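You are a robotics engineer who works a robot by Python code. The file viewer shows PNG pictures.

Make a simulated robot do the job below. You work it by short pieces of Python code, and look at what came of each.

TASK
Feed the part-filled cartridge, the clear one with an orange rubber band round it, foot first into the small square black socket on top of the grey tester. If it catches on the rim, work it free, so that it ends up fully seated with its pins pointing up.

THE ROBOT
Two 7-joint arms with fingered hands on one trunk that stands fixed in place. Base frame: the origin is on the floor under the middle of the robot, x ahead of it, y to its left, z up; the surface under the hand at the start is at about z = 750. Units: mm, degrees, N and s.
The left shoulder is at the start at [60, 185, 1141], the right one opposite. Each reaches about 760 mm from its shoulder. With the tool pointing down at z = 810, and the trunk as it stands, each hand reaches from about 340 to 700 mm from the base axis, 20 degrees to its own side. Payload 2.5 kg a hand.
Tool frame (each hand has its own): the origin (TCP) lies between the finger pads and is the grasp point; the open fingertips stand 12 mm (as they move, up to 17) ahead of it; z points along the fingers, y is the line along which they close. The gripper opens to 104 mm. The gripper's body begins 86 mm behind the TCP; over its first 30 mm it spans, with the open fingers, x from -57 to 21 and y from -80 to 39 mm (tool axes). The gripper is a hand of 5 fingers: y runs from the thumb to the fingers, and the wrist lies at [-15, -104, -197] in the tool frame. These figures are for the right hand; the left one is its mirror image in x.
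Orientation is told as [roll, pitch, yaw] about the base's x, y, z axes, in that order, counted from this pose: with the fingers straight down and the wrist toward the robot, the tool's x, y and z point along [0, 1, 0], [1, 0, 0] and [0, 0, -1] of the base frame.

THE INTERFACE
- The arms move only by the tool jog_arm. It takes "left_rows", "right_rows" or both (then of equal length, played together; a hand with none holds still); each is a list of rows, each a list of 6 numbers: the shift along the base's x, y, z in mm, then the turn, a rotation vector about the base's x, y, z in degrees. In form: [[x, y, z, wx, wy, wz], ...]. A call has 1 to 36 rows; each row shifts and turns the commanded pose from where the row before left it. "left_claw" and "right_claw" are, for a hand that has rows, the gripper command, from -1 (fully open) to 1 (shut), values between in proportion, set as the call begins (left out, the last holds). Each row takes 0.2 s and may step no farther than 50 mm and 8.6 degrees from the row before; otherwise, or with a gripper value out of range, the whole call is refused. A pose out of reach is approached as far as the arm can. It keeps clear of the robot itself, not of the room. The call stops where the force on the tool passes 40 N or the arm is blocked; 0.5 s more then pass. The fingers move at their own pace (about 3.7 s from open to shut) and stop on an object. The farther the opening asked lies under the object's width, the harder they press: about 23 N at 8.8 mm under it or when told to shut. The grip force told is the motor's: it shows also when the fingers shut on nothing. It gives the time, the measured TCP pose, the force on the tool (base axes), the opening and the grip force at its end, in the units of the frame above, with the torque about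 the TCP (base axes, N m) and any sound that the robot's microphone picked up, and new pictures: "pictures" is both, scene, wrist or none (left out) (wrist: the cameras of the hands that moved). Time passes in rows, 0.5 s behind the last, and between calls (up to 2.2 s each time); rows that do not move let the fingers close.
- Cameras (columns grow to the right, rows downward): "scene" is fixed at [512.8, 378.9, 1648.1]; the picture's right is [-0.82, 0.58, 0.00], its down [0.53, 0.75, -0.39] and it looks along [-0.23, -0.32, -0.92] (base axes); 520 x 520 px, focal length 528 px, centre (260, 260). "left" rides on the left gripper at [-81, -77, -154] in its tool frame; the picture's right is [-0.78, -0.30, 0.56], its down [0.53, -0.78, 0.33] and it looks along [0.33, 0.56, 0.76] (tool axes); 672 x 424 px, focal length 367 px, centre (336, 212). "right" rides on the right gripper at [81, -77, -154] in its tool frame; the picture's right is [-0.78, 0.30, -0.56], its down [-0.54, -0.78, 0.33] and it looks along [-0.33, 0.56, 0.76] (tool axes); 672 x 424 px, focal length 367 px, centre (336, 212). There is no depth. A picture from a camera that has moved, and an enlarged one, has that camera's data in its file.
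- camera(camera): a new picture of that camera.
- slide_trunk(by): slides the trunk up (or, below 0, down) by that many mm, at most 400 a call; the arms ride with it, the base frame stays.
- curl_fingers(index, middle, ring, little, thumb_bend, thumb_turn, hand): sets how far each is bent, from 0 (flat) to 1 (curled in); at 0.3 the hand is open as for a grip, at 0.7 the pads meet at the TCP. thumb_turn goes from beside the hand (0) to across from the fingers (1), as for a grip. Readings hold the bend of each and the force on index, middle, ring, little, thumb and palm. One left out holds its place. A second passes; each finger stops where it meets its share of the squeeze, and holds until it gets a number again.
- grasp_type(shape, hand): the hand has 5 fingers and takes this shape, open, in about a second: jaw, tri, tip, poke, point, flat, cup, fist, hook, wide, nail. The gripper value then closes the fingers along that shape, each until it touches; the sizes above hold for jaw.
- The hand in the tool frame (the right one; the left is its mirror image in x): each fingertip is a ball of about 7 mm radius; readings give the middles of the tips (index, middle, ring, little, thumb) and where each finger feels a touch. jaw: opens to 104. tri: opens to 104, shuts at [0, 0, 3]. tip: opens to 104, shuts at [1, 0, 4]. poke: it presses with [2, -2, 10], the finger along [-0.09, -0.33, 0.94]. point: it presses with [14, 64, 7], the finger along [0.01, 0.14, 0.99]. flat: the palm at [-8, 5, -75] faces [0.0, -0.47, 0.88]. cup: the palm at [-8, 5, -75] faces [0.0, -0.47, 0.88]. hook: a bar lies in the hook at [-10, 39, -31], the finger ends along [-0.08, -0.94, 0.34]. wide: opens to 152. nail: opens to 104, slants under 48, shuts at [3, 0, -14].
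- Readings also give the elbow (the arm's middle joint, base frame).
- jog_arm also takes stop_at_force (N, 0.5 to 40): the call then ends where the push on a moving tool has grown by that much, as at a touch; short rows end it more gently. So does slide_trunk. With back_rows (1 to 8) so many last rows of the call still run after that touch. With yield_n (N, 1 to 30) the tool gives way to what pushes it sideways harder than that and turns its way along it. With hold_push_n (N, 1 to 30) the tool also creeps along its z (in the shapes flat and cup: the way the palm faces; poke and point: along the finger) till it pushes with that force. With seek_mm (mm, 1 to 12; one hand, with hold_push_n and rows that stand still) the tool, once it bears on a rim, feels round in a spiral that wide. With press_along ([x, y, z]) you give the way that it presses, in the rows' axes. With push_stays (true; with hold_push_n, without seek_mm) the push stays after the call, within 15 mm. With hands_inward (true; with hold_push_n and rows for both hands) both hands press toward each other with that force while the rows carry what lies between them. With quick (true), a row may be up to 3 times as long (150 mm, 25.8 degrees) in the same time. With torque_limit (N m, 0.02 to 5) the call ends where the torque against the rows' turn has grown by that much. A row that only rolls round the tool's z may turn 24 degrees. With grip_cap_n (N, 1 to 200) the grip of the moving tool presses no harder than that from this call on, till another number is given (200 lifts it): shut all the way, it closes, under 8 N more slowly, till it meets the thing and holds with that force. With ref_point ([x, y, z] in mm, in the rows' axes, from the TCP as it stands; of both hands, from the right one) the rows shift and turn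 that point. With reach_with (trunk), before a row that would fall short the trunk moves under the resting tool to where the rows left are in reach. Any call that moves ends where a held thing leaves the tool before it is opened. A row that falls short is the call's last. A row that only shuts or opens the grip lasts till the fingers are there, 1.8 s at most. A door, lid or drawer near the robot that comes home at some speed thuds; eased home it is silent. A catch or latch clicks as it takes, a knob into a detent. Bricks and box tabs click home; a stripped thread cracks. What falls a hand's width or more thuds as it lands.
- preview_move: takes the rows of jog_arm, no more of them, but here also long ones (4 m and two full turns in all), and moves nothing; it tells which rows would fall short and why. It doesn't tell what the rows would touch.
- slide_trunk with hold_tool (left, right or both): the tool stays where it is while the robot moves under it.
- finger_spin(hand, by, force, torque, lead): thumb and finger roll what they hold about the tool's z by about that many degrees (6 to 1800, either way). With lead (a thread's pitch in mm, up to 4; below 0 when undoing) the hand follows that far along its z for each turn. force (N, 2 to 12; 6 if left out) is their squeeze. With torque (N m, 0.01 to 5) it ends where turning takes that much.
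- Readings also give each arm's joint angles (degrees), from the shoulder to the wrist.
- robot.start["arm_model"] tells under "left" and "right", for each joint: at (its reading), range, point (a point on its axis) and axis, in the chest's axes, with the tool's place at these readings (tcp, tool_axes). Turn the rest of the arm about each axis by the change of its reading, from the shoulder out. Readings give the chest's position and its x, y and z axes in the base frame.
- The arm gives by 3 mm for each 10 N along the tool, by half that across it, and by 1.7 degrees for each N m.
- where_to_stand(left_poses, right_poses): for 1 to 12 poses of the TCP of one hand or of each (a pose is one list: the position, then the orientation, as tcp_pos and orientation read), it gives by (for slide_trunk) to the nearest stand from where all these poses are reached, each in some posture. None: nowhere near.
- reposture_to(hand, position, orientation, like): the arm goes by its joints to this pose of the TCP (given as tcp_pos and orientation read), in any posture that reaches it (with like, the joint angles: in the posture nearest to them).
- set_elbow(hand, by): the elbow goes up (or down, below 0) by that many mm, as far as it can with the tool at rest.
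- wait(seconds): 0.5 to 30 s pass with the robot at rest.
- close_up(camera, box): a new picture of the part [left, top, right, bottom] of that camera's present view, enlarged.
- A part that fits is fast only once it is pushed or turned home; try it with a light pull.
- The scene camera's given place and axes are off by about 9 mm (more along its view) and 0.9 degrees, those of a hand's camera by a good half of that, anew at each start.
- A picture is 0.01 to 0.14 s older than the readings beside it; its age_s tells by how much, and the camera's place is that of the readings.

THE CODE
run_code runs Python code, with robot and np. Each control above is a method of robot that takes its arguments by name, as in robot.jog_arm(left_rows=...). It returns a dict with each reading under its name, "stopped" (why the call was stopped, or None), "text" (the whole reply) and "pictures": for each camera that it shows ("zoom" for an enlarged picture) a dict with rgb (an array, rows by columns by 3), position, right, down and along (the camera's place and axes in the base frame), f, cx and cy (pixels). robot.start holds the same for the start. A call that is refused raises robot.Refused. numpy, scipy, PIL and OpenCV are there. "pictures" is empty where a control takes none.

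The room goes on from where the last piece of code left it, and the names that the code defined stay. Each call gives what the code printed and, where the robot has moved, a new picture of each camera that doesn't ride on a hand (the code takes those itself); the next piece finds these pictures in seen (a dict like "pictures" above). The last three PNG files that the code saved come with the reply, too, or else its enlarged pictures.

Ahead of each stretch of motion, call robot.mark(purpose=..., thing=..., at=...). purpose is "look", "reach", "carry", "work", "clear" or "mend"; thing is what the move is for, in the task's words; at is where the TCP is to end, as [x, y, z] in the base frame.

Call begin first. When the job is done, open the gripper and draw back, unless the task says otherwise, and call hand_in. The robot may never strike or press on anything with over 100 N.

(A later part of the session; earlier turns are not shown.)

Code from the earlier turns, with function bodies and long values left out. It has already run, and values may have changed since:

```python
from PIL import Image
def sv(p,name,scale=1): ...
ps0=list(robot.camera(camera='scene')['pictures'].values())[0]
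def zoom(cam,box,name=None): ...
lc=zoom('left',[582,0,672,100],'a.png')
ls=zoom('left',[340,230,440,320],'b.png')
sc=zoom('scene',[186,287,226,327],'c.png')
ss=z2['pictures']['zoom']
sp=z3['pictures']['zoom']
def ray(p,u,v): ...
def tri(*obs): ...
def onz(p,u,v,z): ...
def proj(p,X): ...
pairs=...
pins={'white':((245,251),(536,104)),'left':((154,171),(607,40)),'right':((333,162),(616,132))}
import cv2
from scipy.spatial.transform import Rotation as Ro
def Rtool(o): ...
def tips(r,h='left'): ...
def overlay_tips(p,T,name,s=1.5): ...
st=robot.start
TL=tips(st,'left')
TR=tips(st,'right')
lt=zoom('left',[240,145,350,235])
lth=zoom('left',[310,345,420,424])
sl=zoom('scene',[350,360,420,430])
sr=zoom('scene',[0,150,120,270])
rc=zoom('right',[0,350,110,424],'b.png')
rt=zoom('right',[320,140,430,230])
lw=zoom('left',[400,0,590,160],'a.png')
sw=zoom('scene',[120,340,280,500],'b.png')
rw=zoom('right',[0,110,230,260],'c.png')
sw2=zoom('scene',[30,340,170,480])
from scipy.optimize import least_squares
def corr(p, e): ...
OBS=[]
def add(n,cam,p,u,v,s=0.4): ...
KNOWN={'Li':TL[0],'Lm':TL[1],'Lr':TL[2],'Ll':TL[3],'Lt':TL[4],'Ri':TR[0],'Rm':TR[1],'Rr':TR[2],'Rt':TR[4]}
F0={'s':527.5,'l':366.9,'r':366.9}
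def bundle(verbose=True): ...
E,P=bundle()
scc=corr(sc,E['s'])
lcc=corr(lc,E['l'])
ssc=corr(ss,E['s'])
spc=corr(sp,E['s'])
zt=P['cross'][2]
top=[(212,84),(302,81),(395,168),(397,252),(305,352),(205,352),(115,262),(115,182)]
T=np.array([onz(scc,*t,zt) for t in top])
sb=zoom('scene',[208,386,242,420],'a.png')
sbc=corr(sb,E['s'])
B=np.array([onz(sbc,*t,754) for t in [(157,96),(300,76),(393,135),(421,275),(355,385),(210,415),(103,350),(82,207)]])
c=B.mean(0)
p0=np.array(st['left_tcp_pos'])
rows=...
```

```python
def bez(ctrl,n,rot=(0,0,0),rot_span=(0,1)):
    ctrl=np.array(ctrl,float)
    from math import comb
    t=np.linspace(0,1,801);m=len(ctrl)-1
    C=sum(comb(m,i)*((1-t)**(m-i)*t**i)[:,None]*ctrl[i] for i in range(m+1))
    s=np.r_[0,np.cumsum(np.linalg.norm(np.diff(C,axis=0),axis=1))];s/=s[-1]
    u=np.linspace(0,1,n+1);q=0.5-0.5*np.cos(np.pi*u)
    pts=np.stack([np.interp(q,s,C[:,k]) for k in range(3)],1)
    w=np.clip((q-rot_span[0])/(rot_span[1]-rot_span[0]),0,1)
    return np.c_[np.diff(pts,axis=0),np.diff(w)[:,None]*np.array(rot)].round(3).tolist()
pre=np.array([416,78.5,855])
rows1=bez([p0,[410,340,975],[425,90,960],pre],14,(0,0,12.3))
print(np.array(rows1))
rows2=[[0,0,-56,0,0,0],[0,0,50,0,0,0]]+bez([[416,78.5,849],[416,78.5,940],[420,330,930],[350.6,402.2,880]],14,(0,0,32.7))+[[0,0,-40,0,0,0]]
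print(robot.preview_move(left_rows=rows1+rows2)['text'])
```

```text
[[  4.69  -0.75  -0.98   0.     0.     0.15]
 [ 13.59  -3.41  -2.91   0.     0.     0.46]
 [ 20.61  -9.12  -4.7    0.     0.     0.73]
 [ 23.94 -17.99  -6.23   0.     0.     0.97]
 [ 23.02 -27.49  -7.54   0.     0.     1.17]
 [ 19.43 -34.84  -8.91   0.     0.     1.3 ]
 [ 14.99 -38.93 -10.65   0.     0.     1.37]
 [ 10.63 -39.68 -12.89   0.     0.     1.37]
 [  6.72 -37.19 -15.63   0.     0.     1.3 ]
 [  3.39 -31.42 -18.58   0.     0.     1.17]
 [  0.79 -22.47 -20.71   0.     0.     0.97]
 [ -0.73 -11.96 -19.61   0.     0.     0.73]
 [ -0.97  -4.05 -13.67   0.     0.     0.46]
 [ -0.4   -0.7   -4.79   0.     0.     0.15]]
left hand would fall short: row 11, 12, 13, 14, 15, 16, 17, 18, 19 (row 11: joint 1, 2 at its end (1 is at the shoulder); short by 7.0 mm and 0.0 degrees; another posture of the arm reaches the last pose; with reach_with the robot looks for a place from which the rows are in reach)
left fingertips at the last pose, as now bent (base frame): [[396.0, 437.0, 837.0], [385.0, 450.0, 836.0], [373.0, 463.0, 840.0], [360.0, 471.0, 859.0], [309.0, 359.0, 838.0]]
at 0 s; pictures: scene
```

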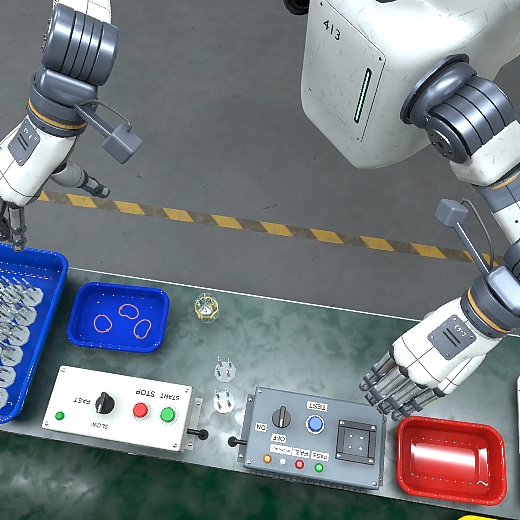

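```python
AM=st['arm_model']['left'];chest=np.array(st['chest position'])
def fk(q,AM=AM):
    Rm=np.eye(3);t=np.zeros(3);pts=[]
    for i in range(7):
        a=np.array(AM['axis'][i]);a/=np.linalg.norm(a);p=np.array(AM['point'][i])
        pts.append(Rm@p+t+chest)
        Ri=Ro.from_rotvec(a*np.radians(q[i]-AM['at'][i])).as_matrix()
        t=Rm@(p-Ri@p)+t;Rm=Rm@Ri
    return Rm@AM['tcp']+t+chest,Rm@np.array(AM['tool_axes']).T,np.array(pts)
rng=np.array(AM['range'])
def ik(pos,ori,q0,w=0.002):
    Rt=Rtool(ori)
    def r(q):
        p,Rm,_=fk(q);return np.r_[p-pos,3*Ro.from_matrix(Rm@Rt.T).as_rotvec(degrees=True),w*(q-q0)]
    s=least_squares(r,np.clip(q0,rng[:,0]+.1,rng[:,1]-.1),bounds=(rng[:,0],rng[:,1]),max_nfev=60)
    return s.x,np.linalg.norm(s.fun[:6])
rs=np.random.RandomState(0)
for pos,yaw in [([416,78.5,799],12.3),([416,78.5,799],-77.7),([350.6,402.2,845],45),([350.6,402.2,845],-45)]:
    print(pos,yaw);out=[]
    for k in range(25):
        q,e=ik(np.array(pos),[0,0,yaw],rs.uniform(rng[:,0],rng[:,1]))
        if e<0.5: out.append((np.min(np.r_[q-rng[:,0],rng[:,1]-q]),q,fk(q)[2][3]))
    for m,q,el in sorted(out,key=lambda x:-x[0])[:9]: print('  ',round(m),q.round(0),el.round(0))
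print(robot.where_to_stand(left_poses=[[416,78.5,799,0,0,12.3],[350.6,402.2,845,0,0,45]])['text'])
```

```text
[416, 78.5, 799] 12.3
   27 [ 65.  35. -96. 117.  26. -88. 101.] [ 270.  324. 1043.]
   23 [  7.   2. -27. 117. -18. -92.  35.] [109. 184. 876.]
   20 [  89.   28. -122.  117. -144.   76.  -60.] [ 306.  297. 1126.]
   19 [ 37.  31. -64. 117.  10. -96.  77.] [211. 308. 954.]
   19 [ 31.  28. -58. 117.   7. -96.  71.] [197. 298. 938.]
   18 [ 27.  26. -53. 117.   3. -97.  67.] [185. 288. 925.]
   18 [ 23.  22. -48. 117.  -0. -97.  61.] [171. 275. 912.]
   13 [  2. -10. -20. 117. -26. -88.  23.] [ 87. 134. 878.]
   10 [  67.   35.  -98.  117. -154.   87.  -78.] [ 273.  324. 1048.]
[416, 78.5, 799] -77.7
   46 [ 42.  42. -55.  98.  78. -63. -38.] [210. 353. 992.]
   46 [ 70.  48. -94.  98.  95. -42. -37.] [ 245.  371. 1073.]
   46 [ 72.  47. -96.  98.  97. -40. -37.] [ 247.  371. 1079.]
   37 [ 29.  31. -34.  98.  67. -78. -43.] [190. 316. 944.]
   32 [ 26.  26. -26.  98.  62. -83. -46.] [183. 295. 927.]
   29 [  87.   44. -118.   98.  111.  -29.  -42.] [ 266.  361. 1124.]
   29 [ 69.  48. -93.  98. -85.  42. 143.] [ 244.  371. 1072.]
   28 [ 66.  48. -89.  98. -87.  44. 144.] [ 241.  371. 1064.]
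   28 [  89.   44. -119.   98.  -68.   28.  137.] [ 267.  359. 1128.]
[350.6, 402.2, 845] 45
   18 [  66.   95.  -91.  126. -144.   66.  -85.] [  56.  456. 1143.]
   18 [-28. 123. -19. 126.  32. -46. 130.] [ 144.  415. 1259.]
   18 [-21. 114. -19. 126.  35. -52. 118.] [ 114.  436. 1231.]
   18 [-10.  31.  24. 126.  13. -95.  38.] [ 38. 332. 915.]
   18 [ -3. 102. -29. 126.  36. -60. 105.] [  80.  452. 1186.]
   18 [-15.  40.  22. 126.  19. -92.  48.] [ 27. 365. 943.]
   18 [-15.  41.  21. 126.  19. -91.  49.] [ 26. 369. 946.]
   18 [-28.  63.  19. 126.  29. -81.  71.] [  22.  429. 1031.]
   18 [ 33.  96. -61. 126.  36. -64.  98.] [  63.  456. 1156.]
[350.6, 402.2, 845] -45
   50 [ 62.  97. -86.  94. -50.  46. 110.] [  51.  456. 1149.]
   50 [ 74.  97. -97.  94. -52.  47. 111.] [  49.  456. 1143.]
   50 [ 37.  97. -65.  94. -45.  43. 107.] [  57.  456. 1160.]
   49 [ 24.  98. -54.  94. -42.  42. 105.] [  61.  455. 1168.]
   38 [  82.   97. -104.   94.  126.  -48.  -68.] [  47.  456. 1139.]
   29 [ 38.  97. -65.  94. 135. -43. -73.] [  57.  456. 1160.]
   29 [ 37.  97. -64.  94. 135. -43. -73.] [  57.  456. 1161.]
   28 [-10.  51.  31.  94.  83. -87. -57.] [ 49. 401. 979.]
   19 [-47.  77.  36.  94. 113. -57. -61.] [  35.  451. 1097.]
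by: 0.0
at 0 s; pictures: scene
```

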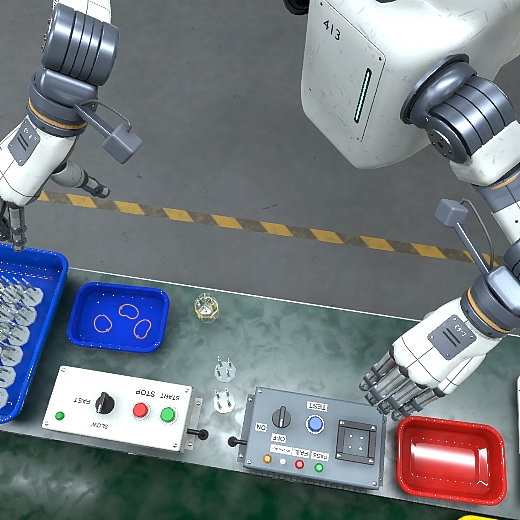

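```python
rows1=bez([p0,[370,320,985],[416,90,970],pre],17,(0,0,-77.7))
print(np.abs(rows1).max(0))
rows2=[[0,0,-56,0,0,0],[0,0,50,0,0,0]]+bez([[416,78.5,849],[416,78.5,930],[360,350,930],[350.6,402.2,880]],14,(0,0,32.7))+[[0,0,-40,0,0,0]]
pv=robot.preview_move(left_rows=rows1+rows2);print(pv['text']);print([k for k in pv])
ps0c=corr(ps0,E['s'])
print('bases',onz(ps0c,225,372,752),onz(ps0c,224,402,752),'tray',[onz(ps0c,*t,778) for t in [(168,292),(160,350)]])
print('table edge',onz(ps0c,100,272,750),onz(ps0c,400,317,750))
```

```text
[15.85 31.22 18.27  0.    0.    7.17]
every row is in reach
left fingertips at the last pose, as now bent (base frame): [[387.0, 356.0, 837.0], [400.0, 367.0, 836.0], [413.0, 378.0, 840.0], [421.0, 391.0, 859.0], [309.0, 443.0, 838.0]]
['stopped', 'text', 'every row is in reach', 'left fingertips at the last pose, as now bent (base frame)', 'pictures']
bases [451.53 183.04 752.  ] [481.39 224.01 752.  ] tray [array([455.58,  10.3 , 778.  ]), array([522.31,  92.45, 778.  ])]
table edge [ 536.47 -110.35  750.  ] [138.94 285.3  750.  ]
at 0 s; pictures: scene
```

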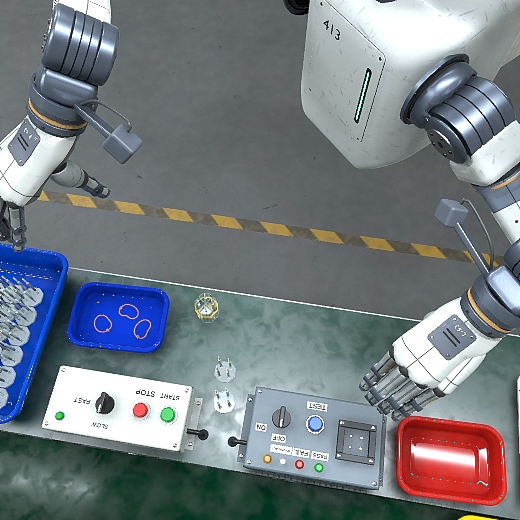

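```python
def show(r):
    for k in ['stopped','time','left_tcp_pos','left_orientation','left_force','left_torque','left_grip_width','left_grip_force','left_finger forces','left_fingertips','left_joint angles','left_elbow','chest position']: print(k,r.get(k))
    print([ (k,v) for k,v in r.items() if k not in st])
robot.mark(purpose='reach',thing='part-filled cartridge with the orange rubber band',at=[416,78.5,799])
r=robot.grasp_type(shape='tri',hand='left'); print(r['left_fingertips'])
r=robot.jog_arm(left_rows=rows1,left_claw=-0.25,pictures='wrist'); show(r)
r1=r;pl1=robot.camera(camera='left')['pictures']['left'];sv(pl1,'a.png',1.5)
cmd=pre.copy();cyaw=-77.7
```

```text
[[-8.6, 57.6, 2.5], [9.1, 59.2, 3.5], [25.6, -7.8, -51.1], [36.4, -10.1, -56.0], [0.4, -58.8, 1.9]]
stopped None
time 4.7
left_tcp_pos [417.0, 77.1, 854.5]
left_orientation [0.1, 0.0, -77.5]
left_force [-0.6, 0.7, -0.1]
left_torque [0.0, -0.02, -0.03]
left_grip_width 65.2
left_grip_force 0.1
left_finger forces [0.0, 0.1, 0.0, 0.0, 0.0, 0.0]
left_fingertips [[-8.5, 38.8, 3.5], [8.3, 40.8, 3.9], [24.9, -8.2, -55.4], [37.5, -6.7, -60.2], [0.4, -41.0, 3.1]]
left_joint angles [-66.5, 144.2, 37.5, 103.4, 147.0, -20.7, -61.0]
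left_elbow [271.2, 331.0, 1215.3]
chest position [0.2, 0.5, 1142.1]
[("left joints allow a turn about the tool's z of", [0.0, -10.0])]
at 5 s; pictures: scene, a.png
```

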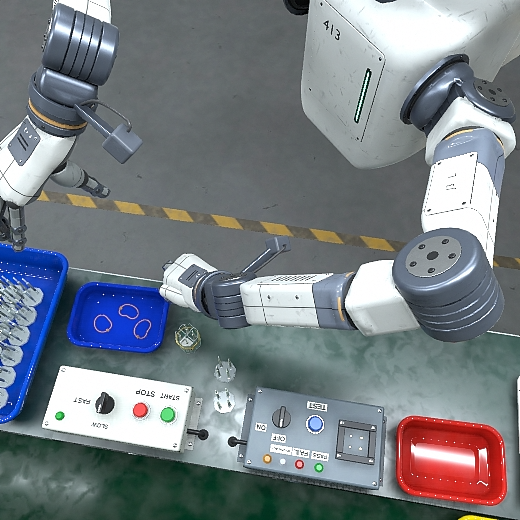

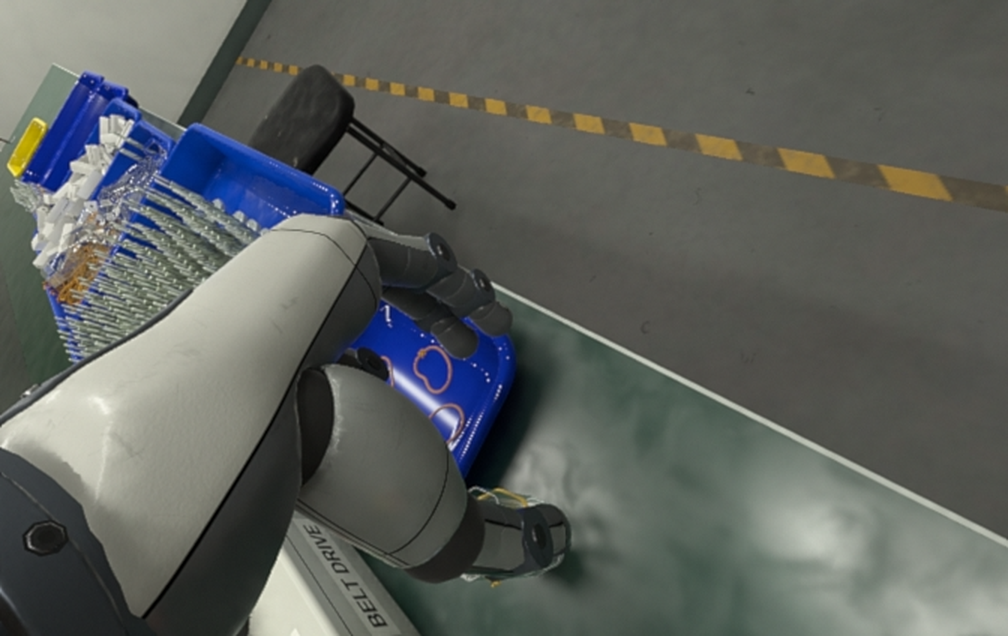

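```python
print(r['text'])
sc2=zoom('scene',[167,317,207,357],'a.png')
lc2=zoom('left',[290,300,410,410],'b.png')
ps1=robot.camera(camera='scene')['pictures']['scene'];sv(ps1,'c.png',2)
```

```text
time: 4.7
left_tcp_pos: [417.0, 77.1, 854.5]
left_orientation: [0.1, 0.0, -77.5]
left_force: [-0.6, 0.7, -0.1]
left_torque: [0.0, -0.02, -0.03]
left_grip_width: 65.2
left_grip_force: 0.1
left_shape: tri
left_bend: [0.45, 0.45, 0.95, 0.96, 0.45, 0.99]
left_finger forces: [0.0, 0.1, 0.0, 0.0, 0.0, 0.0]
left_fingertips: [[-8.5, 38.8, 3.5], [8.3, 40.8, 3.9], [24.9, -8.2, -55.4], [37.5, -6.7, -60.2], [0.4, -41.0, 3.1]]
left_joint angles: [-66.5, 144.2, 37.5, 103.4, 147.0, -20.7, -61.0]
left_elbow: [271.2, 331.0, 1215.3]
right_tcp_pos: [530.7, -20.3, 1096.2]
right_orientation: [0.0, 0.0, 0.1]
right_force: [0.8, 0.7, 0.5]
right_torque: [0.01, -0.02, 0.03]
right_grip_width: 103.6
right_grip_force: 0.0
right_shape: jaw
right_bend: [0.3, 0.3, 0.3, 0.3, 0.3, 0.97]
right_finger forces: [0.0, 0.1, 0.0, 0.0, 0.0, 0.0]
right_fingertips: [[6.0, 58.7, 2.4], [-10.9, 58.6, 4.5], [-27.7, 59.1, 0.1], [-43.3, 56.7, -18.5], [-0.6, -59.4, 2.3]]
right_joint angles: [103.8, 19.0, -77.1, 82.8, -112.3, 91.8, -119.1]
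right_elbow: [312.4, -253.8, 1207.3]
left joints allow a turn about the tool's z of: [0.0, -10.0]
trunk travel left (down, up): [-536.0, 404.0]
chest position: [0.2, 0.5, 1142.1]
chest axes: [[1.0, 0.0, 0.0], [0.0, 1.0, 0.0], [0.0, 0.0, 1.0]]
at 5 s; pictures: a.png, b.png, c.png
```

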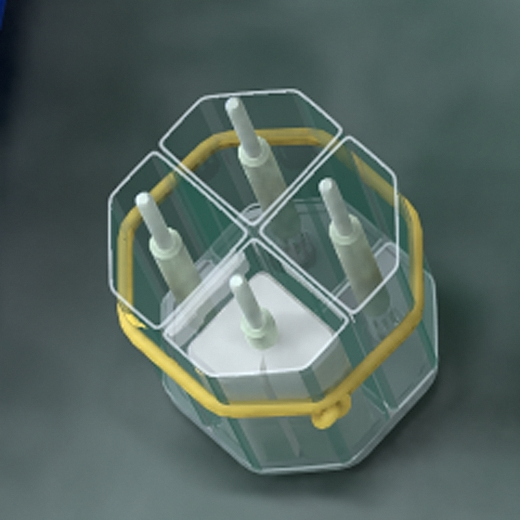

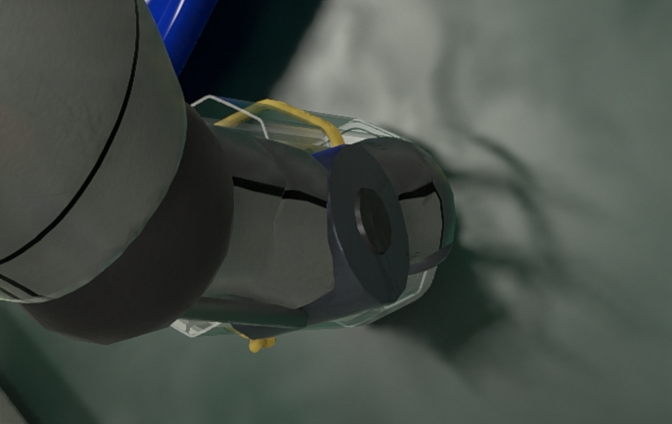

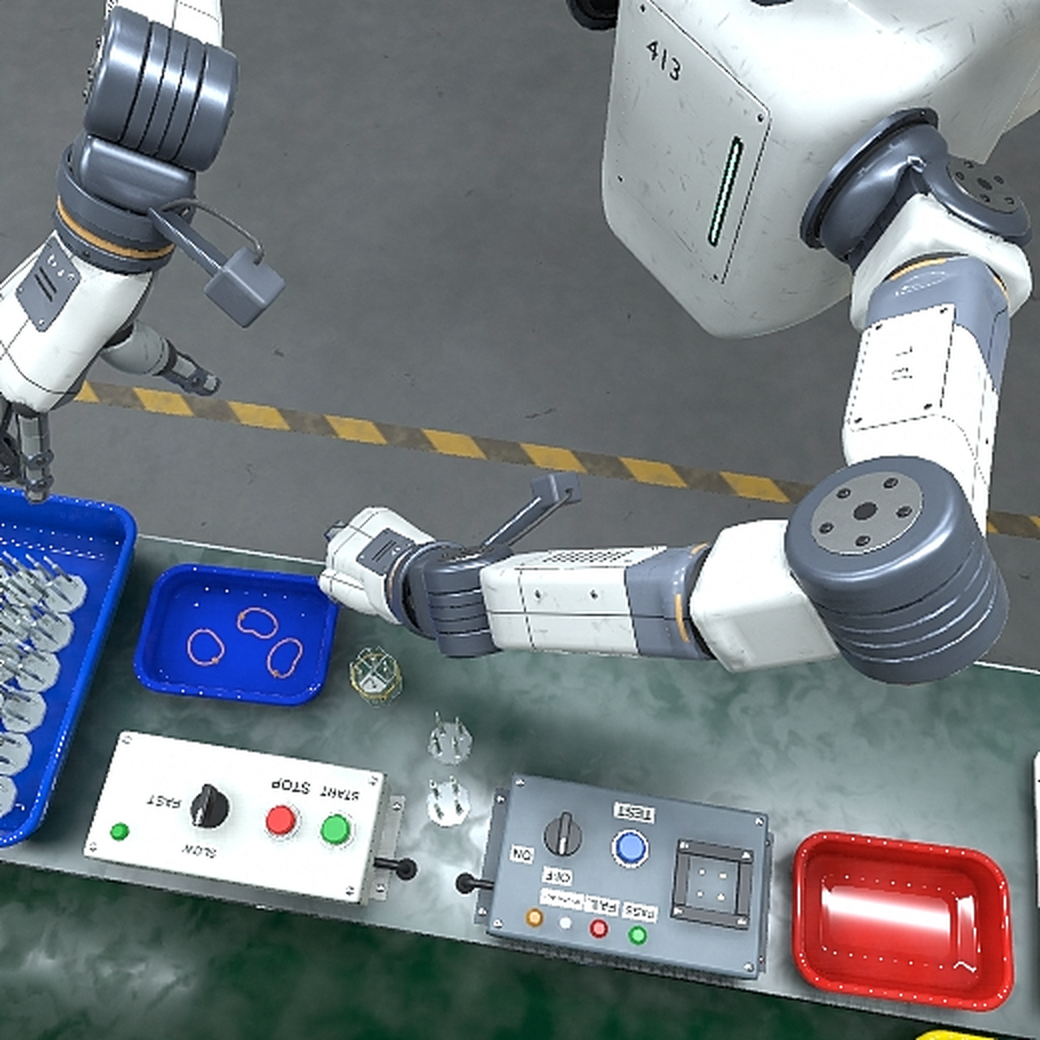

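```python
s2=corr(sc2,E['s']);l2=corr(lc2,E['l'])
top=[(204,95),(299,89),(397,175),(398,268),(308,369),(202,375),(110,285),(110,200)]
T=np.array([onz(s2,*t,zt) for t in top]);c=T.mean(0);print('top',c,onz(s2,253,232,zt))
for i in range(8):
    d=T[(i+1)%8]-T[i];m=(T[(i+1)%8]+T[i])/2-c;print(np.linalg.norm(d).round(1),np.degrees(np.arctan2(d[1],d[0])).round(1),np.linalg.norm(m).round(1))
PP=np.array([onz(s2,*t,826.6) for t in [(233,102),(326,183),(237,281),(142,198)]]);print(PP,PP.mean(0))
print([np.degrees(np.arctan2(*(PP[(i+1)%4]-PP[i])[[1,0]]))%90 for i in range(4)])
print('knot',tri((s2,331,409),(l2,262,341)),onz(s2,331,409,788.9))
c2=np.array([c[0],c[1],799]);d=c2-cmd
rowsA=bez([cmd,[c2[0],c2[1],862],[c2[0],c2[1],860],c2],9)
rows2=[[0,0,50,0,0,0]]+bez([c2+[0,0,50],c2+[0,0,130],[360,350,930],[350.6,402.2,880]],14,(0,0,32.7))+[[0,0,-40,0,0,0]]
print(robot.preview_move(left_rows=rowsA+rows2)['text'])
```

```text
top [472.45 105.56 807.02] [472.55 105.6  807.02]
12.3 148.0 18.7
17.6 103.3 17.5
12.4 57.6 18.5
17.1 14.9 17.7
13.5 -32.5 18.5
17.2 -79.0 17.5
11.3 -122.0 18.5
18.0 -164.5 17.2
[[466.37  95.99 826.6 ]
 [462.54 111.82 826.6 ]
 [478.47 115.98 826.6 ]
 [482.43  99.89 826.6 ]] [472.45 105.92 826.6 ]
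[np.float64(13.598984576249734), np.float64(14.621598283478276), np.float64(13.806974245043406), np.float64(13.662099938250464)]
knot (array([475.98, 124.64, 784.11]), [0.22, 0.22]) [476.24 125.81 788.9 ]
left hand would fall short: row 4, 5, 6, 7, 8 (row 4: joint 1, 2, 5 at its end (1 is at the shoulder); short by 10.0 mm and 0.0 degrees; another posture of the arm reaches the last pose; with reach_with the robot looks for a place from which the rows are in reach)
left fingertips at the last pose, as now bent (base frame): [[372.0, 367.0, 836.0], [385.0, 379.0, 836.0], [363.0, 424.0, 895.0], [371.0, 433.0, 901.0], [322.0, 430.0, 837.0]]
at 5 s; pictures: scene
```

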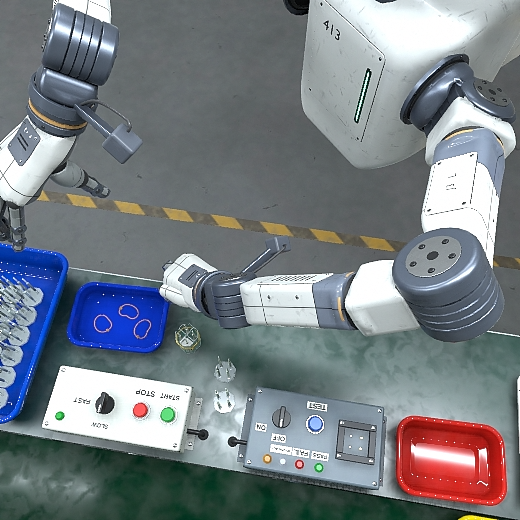

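```python
qn=np.array(r['left_joint angles']);print(fk(qn)[0])
def best(pos,ori,q0):
    Rt=Rtool(ori)
    def rr(q):
        p,Rm,_=fk(q);m=np.minimum(q-rng[:,0],rng[:,1]-q)
        return np.r_[p-pos,3*Ro.from_matrix(Rm@Rt.T).as_rotvec(degrees=True),0.02*np.maximum(0,20-m),0.0005*(q-q0)]
    s=least_squares(rr,np.clip(q0,rng[:,0]+.1,rng[:,1]-.1),bounds=(rng[:,0],rng[:,1]),max_nfev=150)
    return s.x,np.linalg.norm(s.fun[:6])
for yaw in (-76.3,-31.3,13.7):
    for z in (799,830,855,880,920):
        q,e=best(np.array([472.5,105.7,z]),[0,0,yaw],qn);print(yaw,z,q.round(0),round(e,1),fk(q)[2][3].round(0))
```

```text
[417.02  77.62 856.54]
-76.3 799 [-66. 147.  28.  99. 164. -13. -79.] 45.2 [ 279.  325. 1220.]
-76.3 830 [-66. 147.  31.  95. 164. -20. -78.] 25.1 [ 279.  324. 1221.]
-76.3 855 [-66. 147.  33.  92. 164. -26. -77.] 10.8 [ 279.  323. 1222.]
-76.3 880 [-66. 146.  37.  88. 161. -33. -74.] 0.0 [ 278.  325. 1222.]
-76.3 920 [-65. 141.  46.  90. 148. -39. -61.] 0.0 [ 265.  343. 1223.]
-31.3 799 [-66. 147.  22. 107. 164.  13. -44.] 34.9 [ 278.  326. 1219.]
-31.3 830 [-66. 147.  24. 106. 164.  11. -43.] 25.3 [ 279.  326. 1220.]
-31.3 855 [-61. 147.  23. 108. 164.   9. -41.] 26.6 [ 270.  326. 1240.]
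-31.3 880 [-62. 143.  38. 110.  61. -24.  61.] 0.0 [ 264.  339. 1233.]
-31.3 920 [-57. 140.  42. 111.  75. -28.  49.] 0.0 [ 249.  349. 1247.]
13.7 799 [-66. 147.  16. 112. 164.  29.  -9.] 86.9 [ 278.  328. 1218.]
13.7 830 [-66. 147.  17. 114. 164.  33.  -9.] 85.1 [ 278.  328. 1218.]
13.7 855 [-60. 147.  15. 116. 164.  30.  -8.] 87.2 [ 269.  328. 1239.]
13.7 880 [-54. 147.  13. 118. 164.  26.  -6.] 89.2 [ 257.  329. 1260.]
13.7 920 [-45. 147.  11. 119. 164.  18.  -3.] 92.3 [ 235.  329. 1290.]
at 5 s; pictures: none, as the robot has not moved
```

```python
robot.mark(purpose='reach',thing='part-filled cartridge with the orange rubber band',at=[472.5,105.7,799])
r=robot.slide_trunk(by=-120,hold_tool='left');show(r)
sc3=zoom('scene',[167,317,207,357],'a.png')
cur=np.array(r['left_tcp_pos'])
c2=np.array([472.5,105.7,799])
rowsA=bez([cur,[c2[0],c2[1],862],[c2[0],c2[1],860],c2],9,(0,0,1.2))
rows2=[[0,0,50,0,0,0]]+bez([c2+[0,0,50],c2+[0,0,130],[360,350,930],[350.6,402.2,880]],14,(0,0,31.3))+[[0,0,-40,0,0,0]]
print(robot.preview_move(left_rows=rowsA+rows2)['text'])
```

```text
stopped None
time 7.1
left_tcp_pos [417.7, 77.0, 856.1]
left_orientation [0.1, 0.0, -77.4]
left_force [0.3, -0.2, 0.4]
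left_torque [-0.02, 0.03, -0.01]
left_grip_width 65.2
left_grip_force 0.1
left_finger forces [0.0, 0.0, 0.0, 0.1, 0.1, 0.0]
left_fingertips [[-8.5, 38.8, 3.5], [8.3, 40.8, 3.9], [24.9, -8.2, -55.4], [37.5, -6.7, -60.2], [0.4, -41.0, 3.1]]
left_joint angles [-46.8, 142.2, 38.5, 106.3, 151.9, -35.1, -53.9]
left_elbow [232.4, 340.3, 1161.4]
chest position [-0.3, -0.4, 1020.7]
[]
every row is in reach
left fingertips at the last pose, as now bent (base frame): [[370.0, 367.0, 835.0], [384.0, 379.0, 835.0], [361.0, 425.0, 894.0], [370.0, 433.0, 900.0], [320.0, 431.0, 836.0]]
at 7 s; pictures: scene, a.png
```

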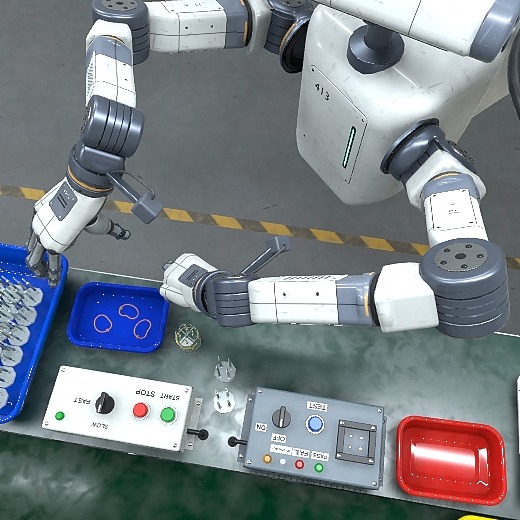

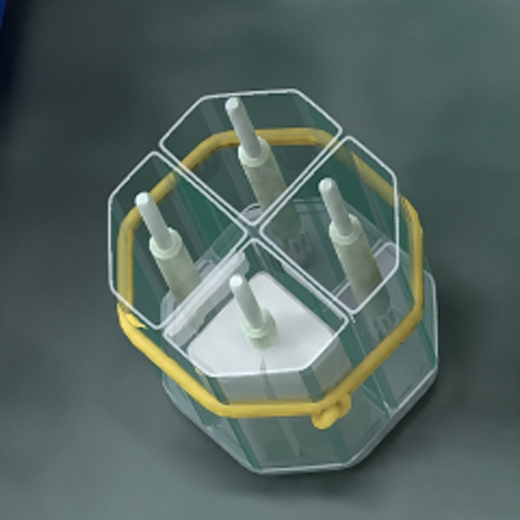

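```python
Rt=Rtool([0,0,-76.3])
for t in [(219,77),(284,88),(208,143),(272,153)]:
    X=onz(spc,*t,826.6);print(X,Rt.T@(X-c2))
print(np.cumsum(np.array(rowsA)[:,:3],0)+cur)
```

```text
[450.98 172.86 826.6 ] [ -5.   -70.35 -27.6 ]
[439.49 184.53 826.6 ] [-13.4 -84.4 -27.6]
[462.31 184.88 826.6 ] [  8.85 -79.34 -27.6 ]
[450.95 196.09 826.6 ] [  0.47 -92.92 -27.6 ]
[[420.65  78.54 856.42]
 [429.13  82.99 857.27]
 [442.15  89.81 858.22]
 [458.08  98.15 857.03]
 [469.89 104.33 844.52]
 [472.17 105.53 826.69]
 [472.47 105.69 811.96]
 [472.5  105.7  802.34]
 [472.5  105.7  799.  ]]
at 7 s; pictures: none, as the robot has not moved
```

```python
rowsA=bez([cur,[c2[0],c2[1],862],[c2[0],c2[1],856],[c2[0],c2[1],824]],7,(0,0,1.1))
r=robot.jog_arm(left_rows=rowsA,left_claw=-0.06,pictures='wrist');show(r)
r2=r;pl2=robot.camera(camera='left')['pictures']['left'];sv(pl2,'a.png',1.5)
lc3=zoom('left',[260,205,420,345]);sv(lc3,'b.png',1.5)
```

```text
stopped None
time 8.9
left_tcp_pos [471.7, 104.9, 823.5]
left_orientation [-0.2, 0.0, -76.5]
left_force [0.2, 0.0, -0.8]
left_torque [-0.01, -0.01, -0.02]
left_grip_width 54.5
left_grip_force 0.0
left_finger forces [0.0, 0.1, 0.1, 0.0, 0.1, 0.0]
left_fingertips [[-7.8, 34.1, 4.6], [8.5, 33.8, 3.9], [25.1, -6.6, -55.0], [36.0, -7.7, -61.3], [-0.2, -35.6, 2.7]]
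left_joint angles [-63.9, 139.4, 50.6, 89.9, 143.4, -43.8, -56.4]
left_elbow [262.1, 347.1, 1107.6]
chest position [-0.3, -0.4, 1020.3]
[("left joints allow a turn about the tool's z of", [20.0, -30.0])]
at 9 s; pictures: scene, a.png, b.png
```

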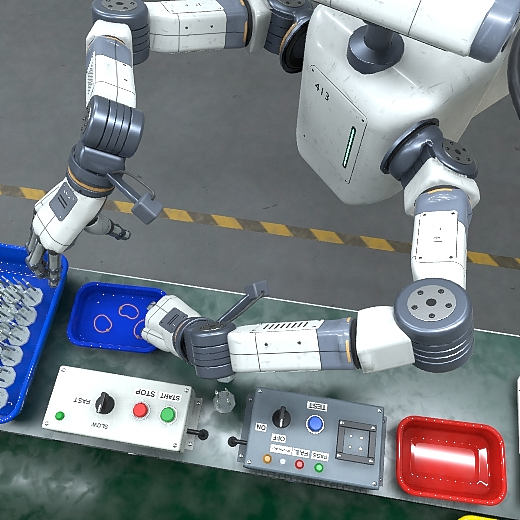

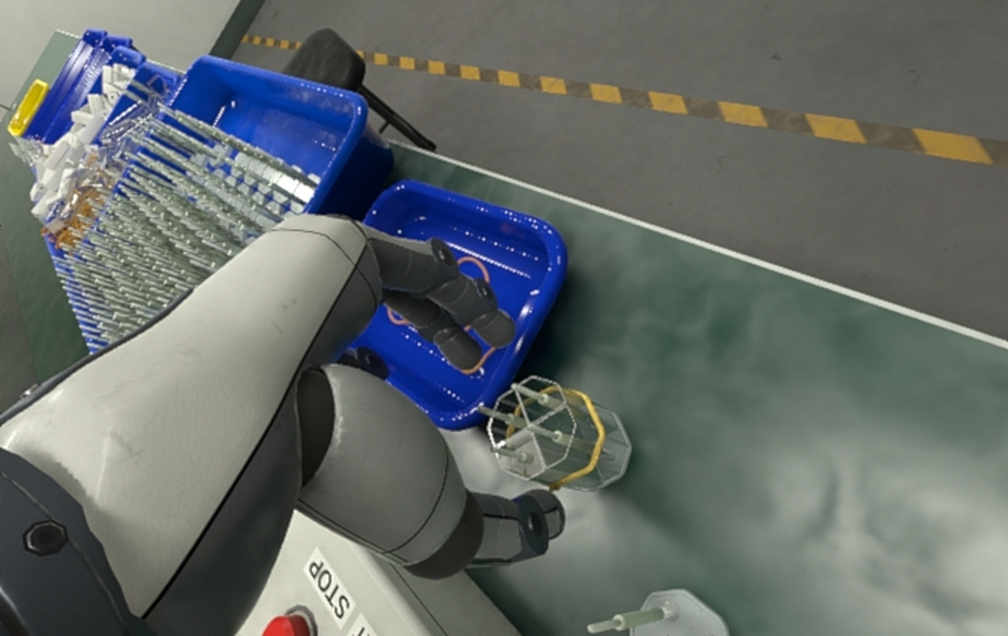

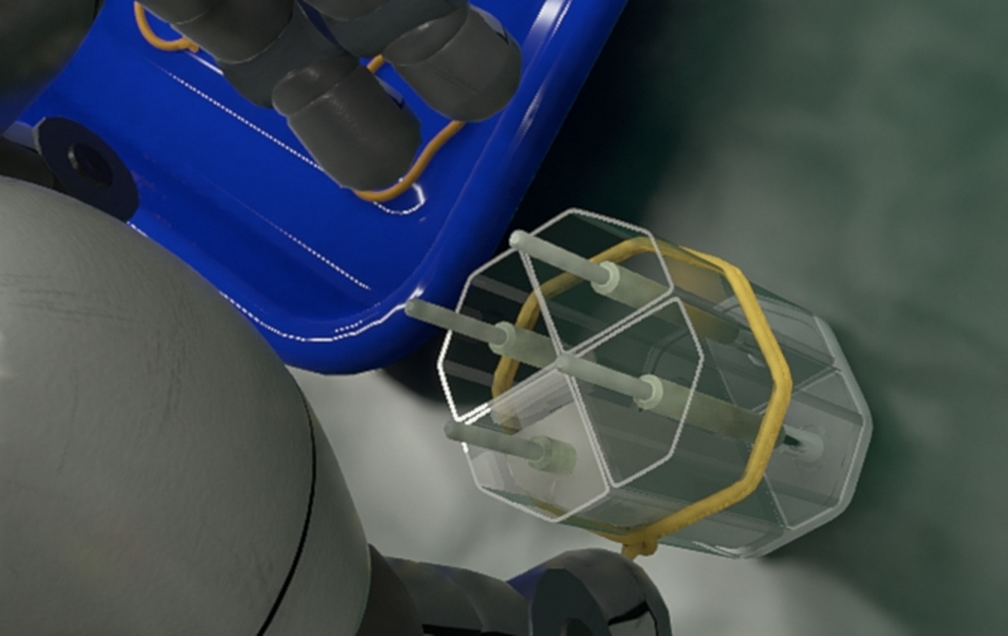

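```python
for n,a,b in [('p2far',(233,102),(517,239)),('p2right',(326,183),(565,363)),('p2white',(237,281),(452,430)),('p2left',(142,198),(413,307)),('cross2',(253,232),(563,356))]:
    add(n,'s',sc2,*a);add(n,'l',lc3,b[0]/1.5,b[1]/1.5,0.8)
E,P=bundle()
print(np.mean([P[k] for k in ('p2far','p2right','p2white','p2left')],0))
def octa(c,yaw,z,W=35.0,fl=17.4):
    a=W/2;b=fl/2;V=np.array([[a,-b],[a,b],[b,a],[-b,a],[-a,b],[-a,-b],[-b,-a],[b,-a]])
    t=np.radians(yaw);V=V@np.array([[np.cos(t),np.sin(t)],[-np.sin(t),np.cos(t)]])
    return np.c_[V+c[:2],np.full(8,z)]
def draw(p,polys,name,s=1.5):
    im=cv2.resize(np.ascontiguousarray(p['rgb']).astype(np.uint8),None,fx=s,fy=s,interpolation=cv2.INTER_CUBIC)
    for q in polys: cv2.polylines(im,[np.round((proj(p,q)*s-0.5)*16).astype(np.int32)],True,(255,0,0),1,cv2.LINE_AA,4)
    Image.fromarray(im).save(name)
cc=P['cross2']
draw(corr(lc3,E['l']),[octa(cc,13.7,cc[2]),octa(cc,13.7,750)],'a.png')
print(robot.preview_move(left_rows=[[0.4,0.4,-8]]*3)['text'])
```

```text
cost 20.861562089508823 67
{'s': array([  0.42,  -8.89, -14.04,   0.7 ,  -0.13,   0.41]), 'l': array([-0.15,  0.92, -4.23,  0.05,  0.1 , -0.15]), 'r': array([-0.06,  0.58, 13.6 , -0.09,  0.43,  0.11])} [2.98 2.62 1.36 0.2  0.22 0.12 0.9  0.86 1.04 0.2  0.2  0.19 1.03 1.02
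 1.49 0.26 0.23 0.14]
c_BL [362.34 402.73 796.08] [0.94 0.86 1.94]
c_BR [350.68 414.25 796.1 ] [0.94 0.91 1.94]
c_TL [350.74 391.19 796.06] [0.93 0.84 1.95]
c_TR [339.14 402.64 796.22] [0.93 0.89 1.96]
cross [416.48  78.05 806.39] [1.05 0.94 2.3 ]
cross2 [472.75 104.63 804.82] [1.06 0.89 2.25]
green [565.4  200.3  820.22] [1.17 0.67 2.17]
lamp [703.83 102.24 815.88] [1.71 1.02 2.94]
left [425.76  72.55 826.05] [0.94 0.82 2.  ]
p2far [466.53  95.41 823.33] [1.   0.92 2.03]
p2left [482.61  99.06 822.38] [1.05 0.84 1.89]
p2right [462.63 111.18 822.85] [0.99 0.82 2.1 ]
p2white [478.61 115.05 822.58] [1.03 0.75 1.92]
red [596.92 169.79 819.08] [1.21 0.71 2.21]
right [406.35  85.23 826.02] [0.91 0.79 2.  ]
s_BL [385.32 402.46 804.96] [0.93 0.81 1.63]
s_BR [350.74 437.21 804.94] [0.92 0.94 1.63]
s_TL [350.72 367.91 804.97] [0.88 0.74 1.63]
s_TR [316.03 402.54 804.95] [0.88 0.86 1.63]
t1 [425.82 251.77 794.92] [0.94 0.57 1.93]
t2 [502.47 328.98 794.92] [1.08 0.67 1.93]
w1 [521.74 184.8  811.51] [1.06 0.65 2.08]
w2 [580.8  243.94 811.52] [1.19 0.65 2.09]
w3 [518.04 200.75 753.36] [1.21 0.72 2.49]
w4 [564.51 247.61 753.37] [1.32 0.71 2.49]
w5 [666.55  40.48 811.21] [1.63 1.19 3.12]
w6 [726.12  99.91 811.45] [1.85 1.08 3.07]
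white [422.47  88.72 826.05] [0.94 0.78 2.  ]
res Rt s [-1.54 -0.53]
[472.6  105.17 822.78]
Traceback (most recent call last):
  File "code21", line 16, in <module>
    print(robot.preview_move(left_rows=[[0.4,0.4,-8]]*3)['text'])
          ~~~~~~~~~~~~~~~~~~^^^^^^^^^^^^^^^^^^^^^^^^^^^^
Refused: a row must be a list of 6 entries
at 9 s; pictures: a.png
```

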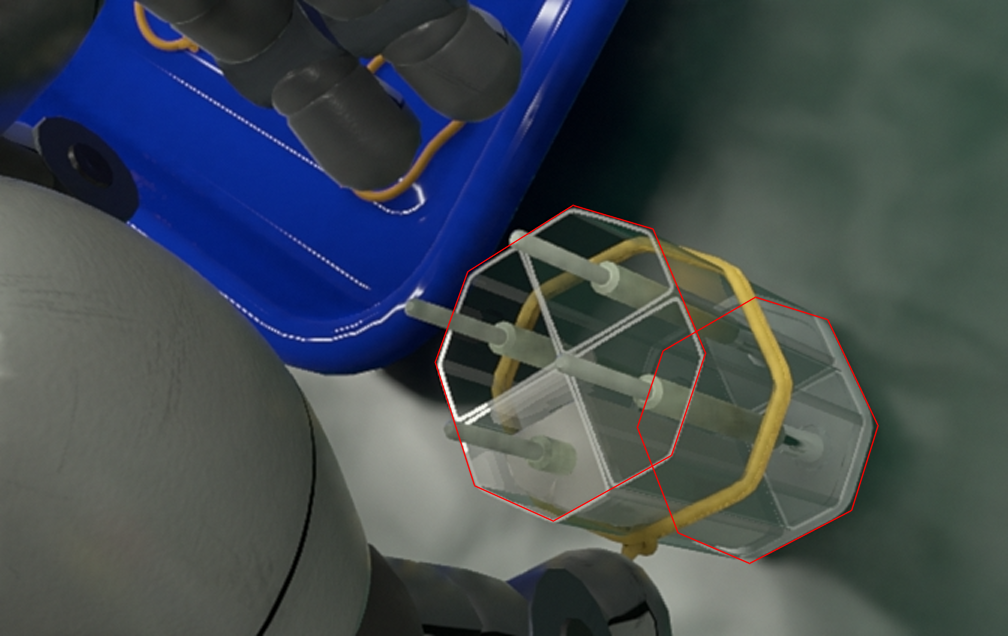

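```python
def line(d,n,rot=(0,0,0)):
    u=np.linspace(0,1,n+1);q=np.diff(0.5-0.5*np.cos(np.pi*u))
    return (q[:,None]*np.r_[d,rot]).round(3).tolist()
g=np.array([472.7,104.8,798.5])
rows=line(g-r['left_tcp_pos'],4,(0.2,0,0.2))
t=robot.preview_move(left_rows=rows)['text'];print(t)
if 'every row' in t:
    robot.mark(purpose='reach',thing='part-filled cartridge with the orange rubber band',at=g.tolist())
    r=robot.jog_arm(left_rows=rows,pictures='wrist');show(r)
    sv(r['pictures']['left'],'c.png')
    if r['stopped'] is None and np.linalg.norm(np.array(r['left_tcp_pos'])-g)<2.5 and np.linalg.norm(r['left_force'])<3:
        r=robot.jog_arm(left_rows=[[0]*6],left_claw=1,grip_cap_n=15);show(r)
        r3=r
        lc4=zoom('left',[250,190,410,330]);draw(corr(lc4,E['l']),[octa(cc,13.7,cc[2]),octa(cc,13.7,750)],'a.png');sv(lc4,'b.png',1.5)
```

```text
every row is in reach
left fingertips at the last pose, as now bent (base frame): [[472.0, 70.0, 794.0], [489.0, 74.0, 794.0], [495.0, 117.0, 853.0], [505.0, 121.0, 859.0], [464.0, 139.0, 795.0]]
stopped None
time 10.0
left_tcp_pos [472.1, 105.1, 798.5]
left_orientation [0.2, 0.4, -76.5]
left_force [-0.6, 0.3, 0.5]
left_torque [-0.01, -0.02, -0.03]
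left_grip_width 54.5
left_grip_force 0.0
left_finger forces [0.1, 0.1, 0.0, 0.0, 0.1, 0.0]
left_fingertips [[-7.8, 34.1, 4.6], [8.5, 33.8, 3.9], [25.1, -6.6, -55.0], [36.0, -7.7, -61.3], [-0.2, -35.6, 2.7]]
left_joint angles [-67.3, 139.9, 50.2, 89.7, 142.2, -40.8, -57.6]
left_elbow [265.4, 349.2, 1090.2]
chest position [-0.3, -0.4, 1020.3]
[("left joints allow a turn about the tool's z of", [10.0, -20.0])]
stopped None
time 11.7
left_tcp_pos [472.0, 105.2, 798.7]
left_orientation [0.2, 0.4, -76.5]
left_force [0.1, -0.3, -0.5]
left_torque [0.02, 0.02, 0.04]
left_grip_width 30.5
left_grip_force 15.0
left_finger forces [6.7, 6.3, 0.0, 0.0, 13.2, 0.1]
left_fingertips [[-8.4, 20.5, 4.3], [9.5, 20.9, 3.9], [26.1, -7.0, -59.4], [35.4, -7.7, -64.9], [0.4, -24.2, 2.9]]
left_joint angles [-67.2, 139.9, 50.2, 89.7, 142.2, -40.8, -57.6]
left_elbow [262.4, 345.8, 1091.6]
chest position [-0.3, -0.4, 1020.3]
[('left_mean force', [0.15, -0.02, 0.04]), ('left_touch', [[-7.8, 16.6, 4.1], [6.4, 16.9, 3.8], None, None, [0.0, -19.1, 2.9]]), ('right_mean force', [0.18, 0.07, -0.03]), ("left joints allow a turn about the tool's z of", [10.0, -20.0])]
at 12 s; pictures: scene, c.png, a.png, b.png
```

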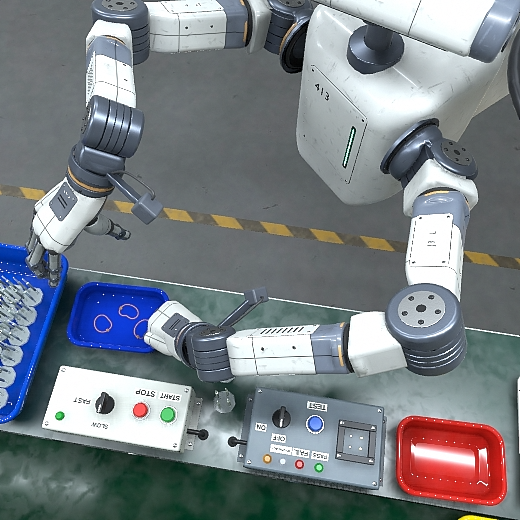

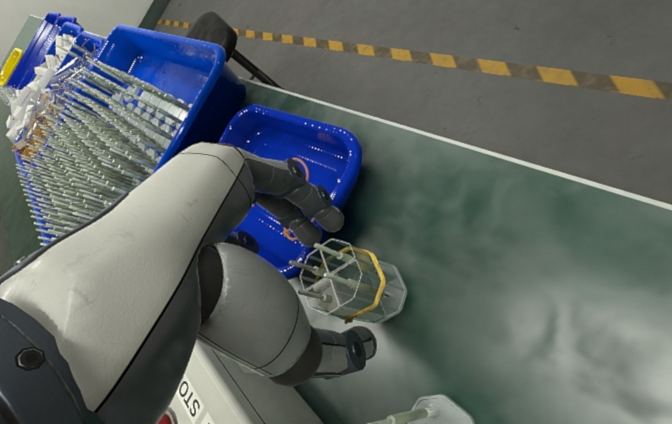

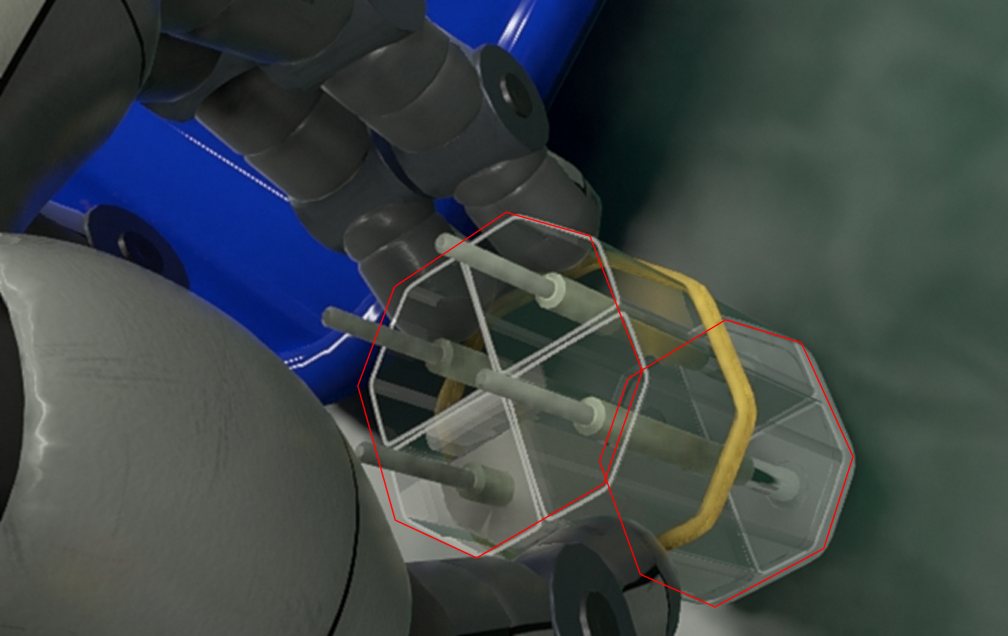

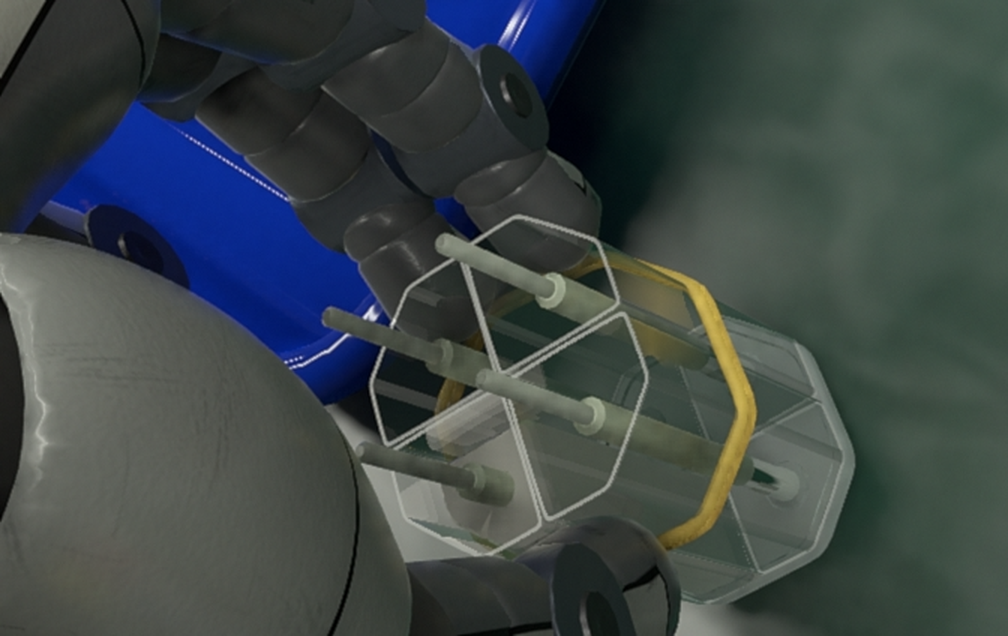

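```python
cur=np.array(r['left_tcp_pos']);tgt=np.array([351.4,401.5,866.])
def drot(o_from,o_to): return Ro.from_matrix(Rtool(o_to)@Rtool(o_from).T).as_rotvec(degrees=True)
rows=bez([cur,cur+[0,0,120],cur+[-10,-10,140],[360,340,915],[351.4,401.5,925],tgt],18,drot(r['left_orientation'],[0,0,-45.1]),(0.15,0.9))
pts=cur+np.cumsum(np.array(rows)[:,:3],0)
print(np.c_[pts,np.linalg.norm(pts[:,:2]-[451,184.5],axis=1)])
t=robot.preview_move(left_rows=rows+[[0,0,-25,0,0,0]])['text'];print(t)
ok=all((p[2]-49>826+15) or np.linalg.norm(p[:2]-[451,184.5])>55 for p in pts)
print(ok)
if ok and 'every row' in t:
    robot.mark(purpose='carry',thing='part-filled cartridge, to the black socket on the tester',at=[351.4,401.5,845])
    r=robot.jog_arm(left_rows=rows,pictures='wrist');show(r);r4=r
    pl4=robot.camera(camera='left')['pictures']['left'];sv(pl4,'a.png',1.5)
    lc5=zoom('left',[280,215,460,365]);sv(lc5,'b.png',1.5)
```

```text
[[472.   105.2  801.94  82.04]
 [471.94 105.18 811.55  82.04]
 [471.62 105.28 827.25  81.86]
 [470.38 106.42 848.48  80.45]
 [466.36 112.17 873.69  73.94]
 [456.84 129.37 896.44  55.44]
 [443.4  156.98 909.88  28.55]
 [428.95 189.13 916.44  22.53]
 [414.52 223.09 919.14  53.1 ]
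 [400.64 257.39 919.4   88.6 ]
 [387.72 290.83 917.88 123.74]
 [376.14 322.3  914.82 156.82]
 [366.29 350.68 910.04 186.53]
 [358.56 374.71 902.88 211.49]
 [353.55 392.17 892.01 229.4 ]
 [351.69 399.95 878.71 237.24]
 [351.41 401.42 869.24 238.69]
 [351.4  401.5  866.   238.77]]
every row is in reach
left fingertips at the last pose, as now bent (base frame): [[361.0, 381.0, 836.0], [373.0, 393.0, 836.0], [364.0, 424.0, 899.0], [371.0, 433.0, 905.0], [335.0, 418.0, 837.0]]
True
stopped None
time 15.7
left_tcp_pos [350.3, 400.9, 865.5]
left_orientation [0.0, 0.0, -44.9]
left_force [0.7, -0.2, -1.2]
left_torque [-0.02, 0.05, 0.01]
left_grip_width 30.4
left_grip_force 15.5
left_finger forces [7.6, 5.4, 0.0, 0.0, 13.6, 0.0]
left_fingertips [[-9.2, 21.1, 4.2], [10.8, 20.5, 3.5], [25.0, -5.1, -65.0], [37.8, -5.4, -70.7], [-0.2, -23.5, 1.6]]
left_joint angles [-12.8, 71.1, 40.9, 97.7, 100.8, -92.5, -42.7]
left_elbow [56.0, 446.7, 943.2]
chest position [-2.0, -0.8, 1019.6]
[('left_touch', [[-9.6, 16.7, 4.4], [6.3, 16.3, 3.4], None, None, [0.4, -19.3, 2.5]]), ("left joints allow a turn about the tool's z of", [130.0, -230.0])]
at 16 s; pictures: scene, a.png, b.png
```

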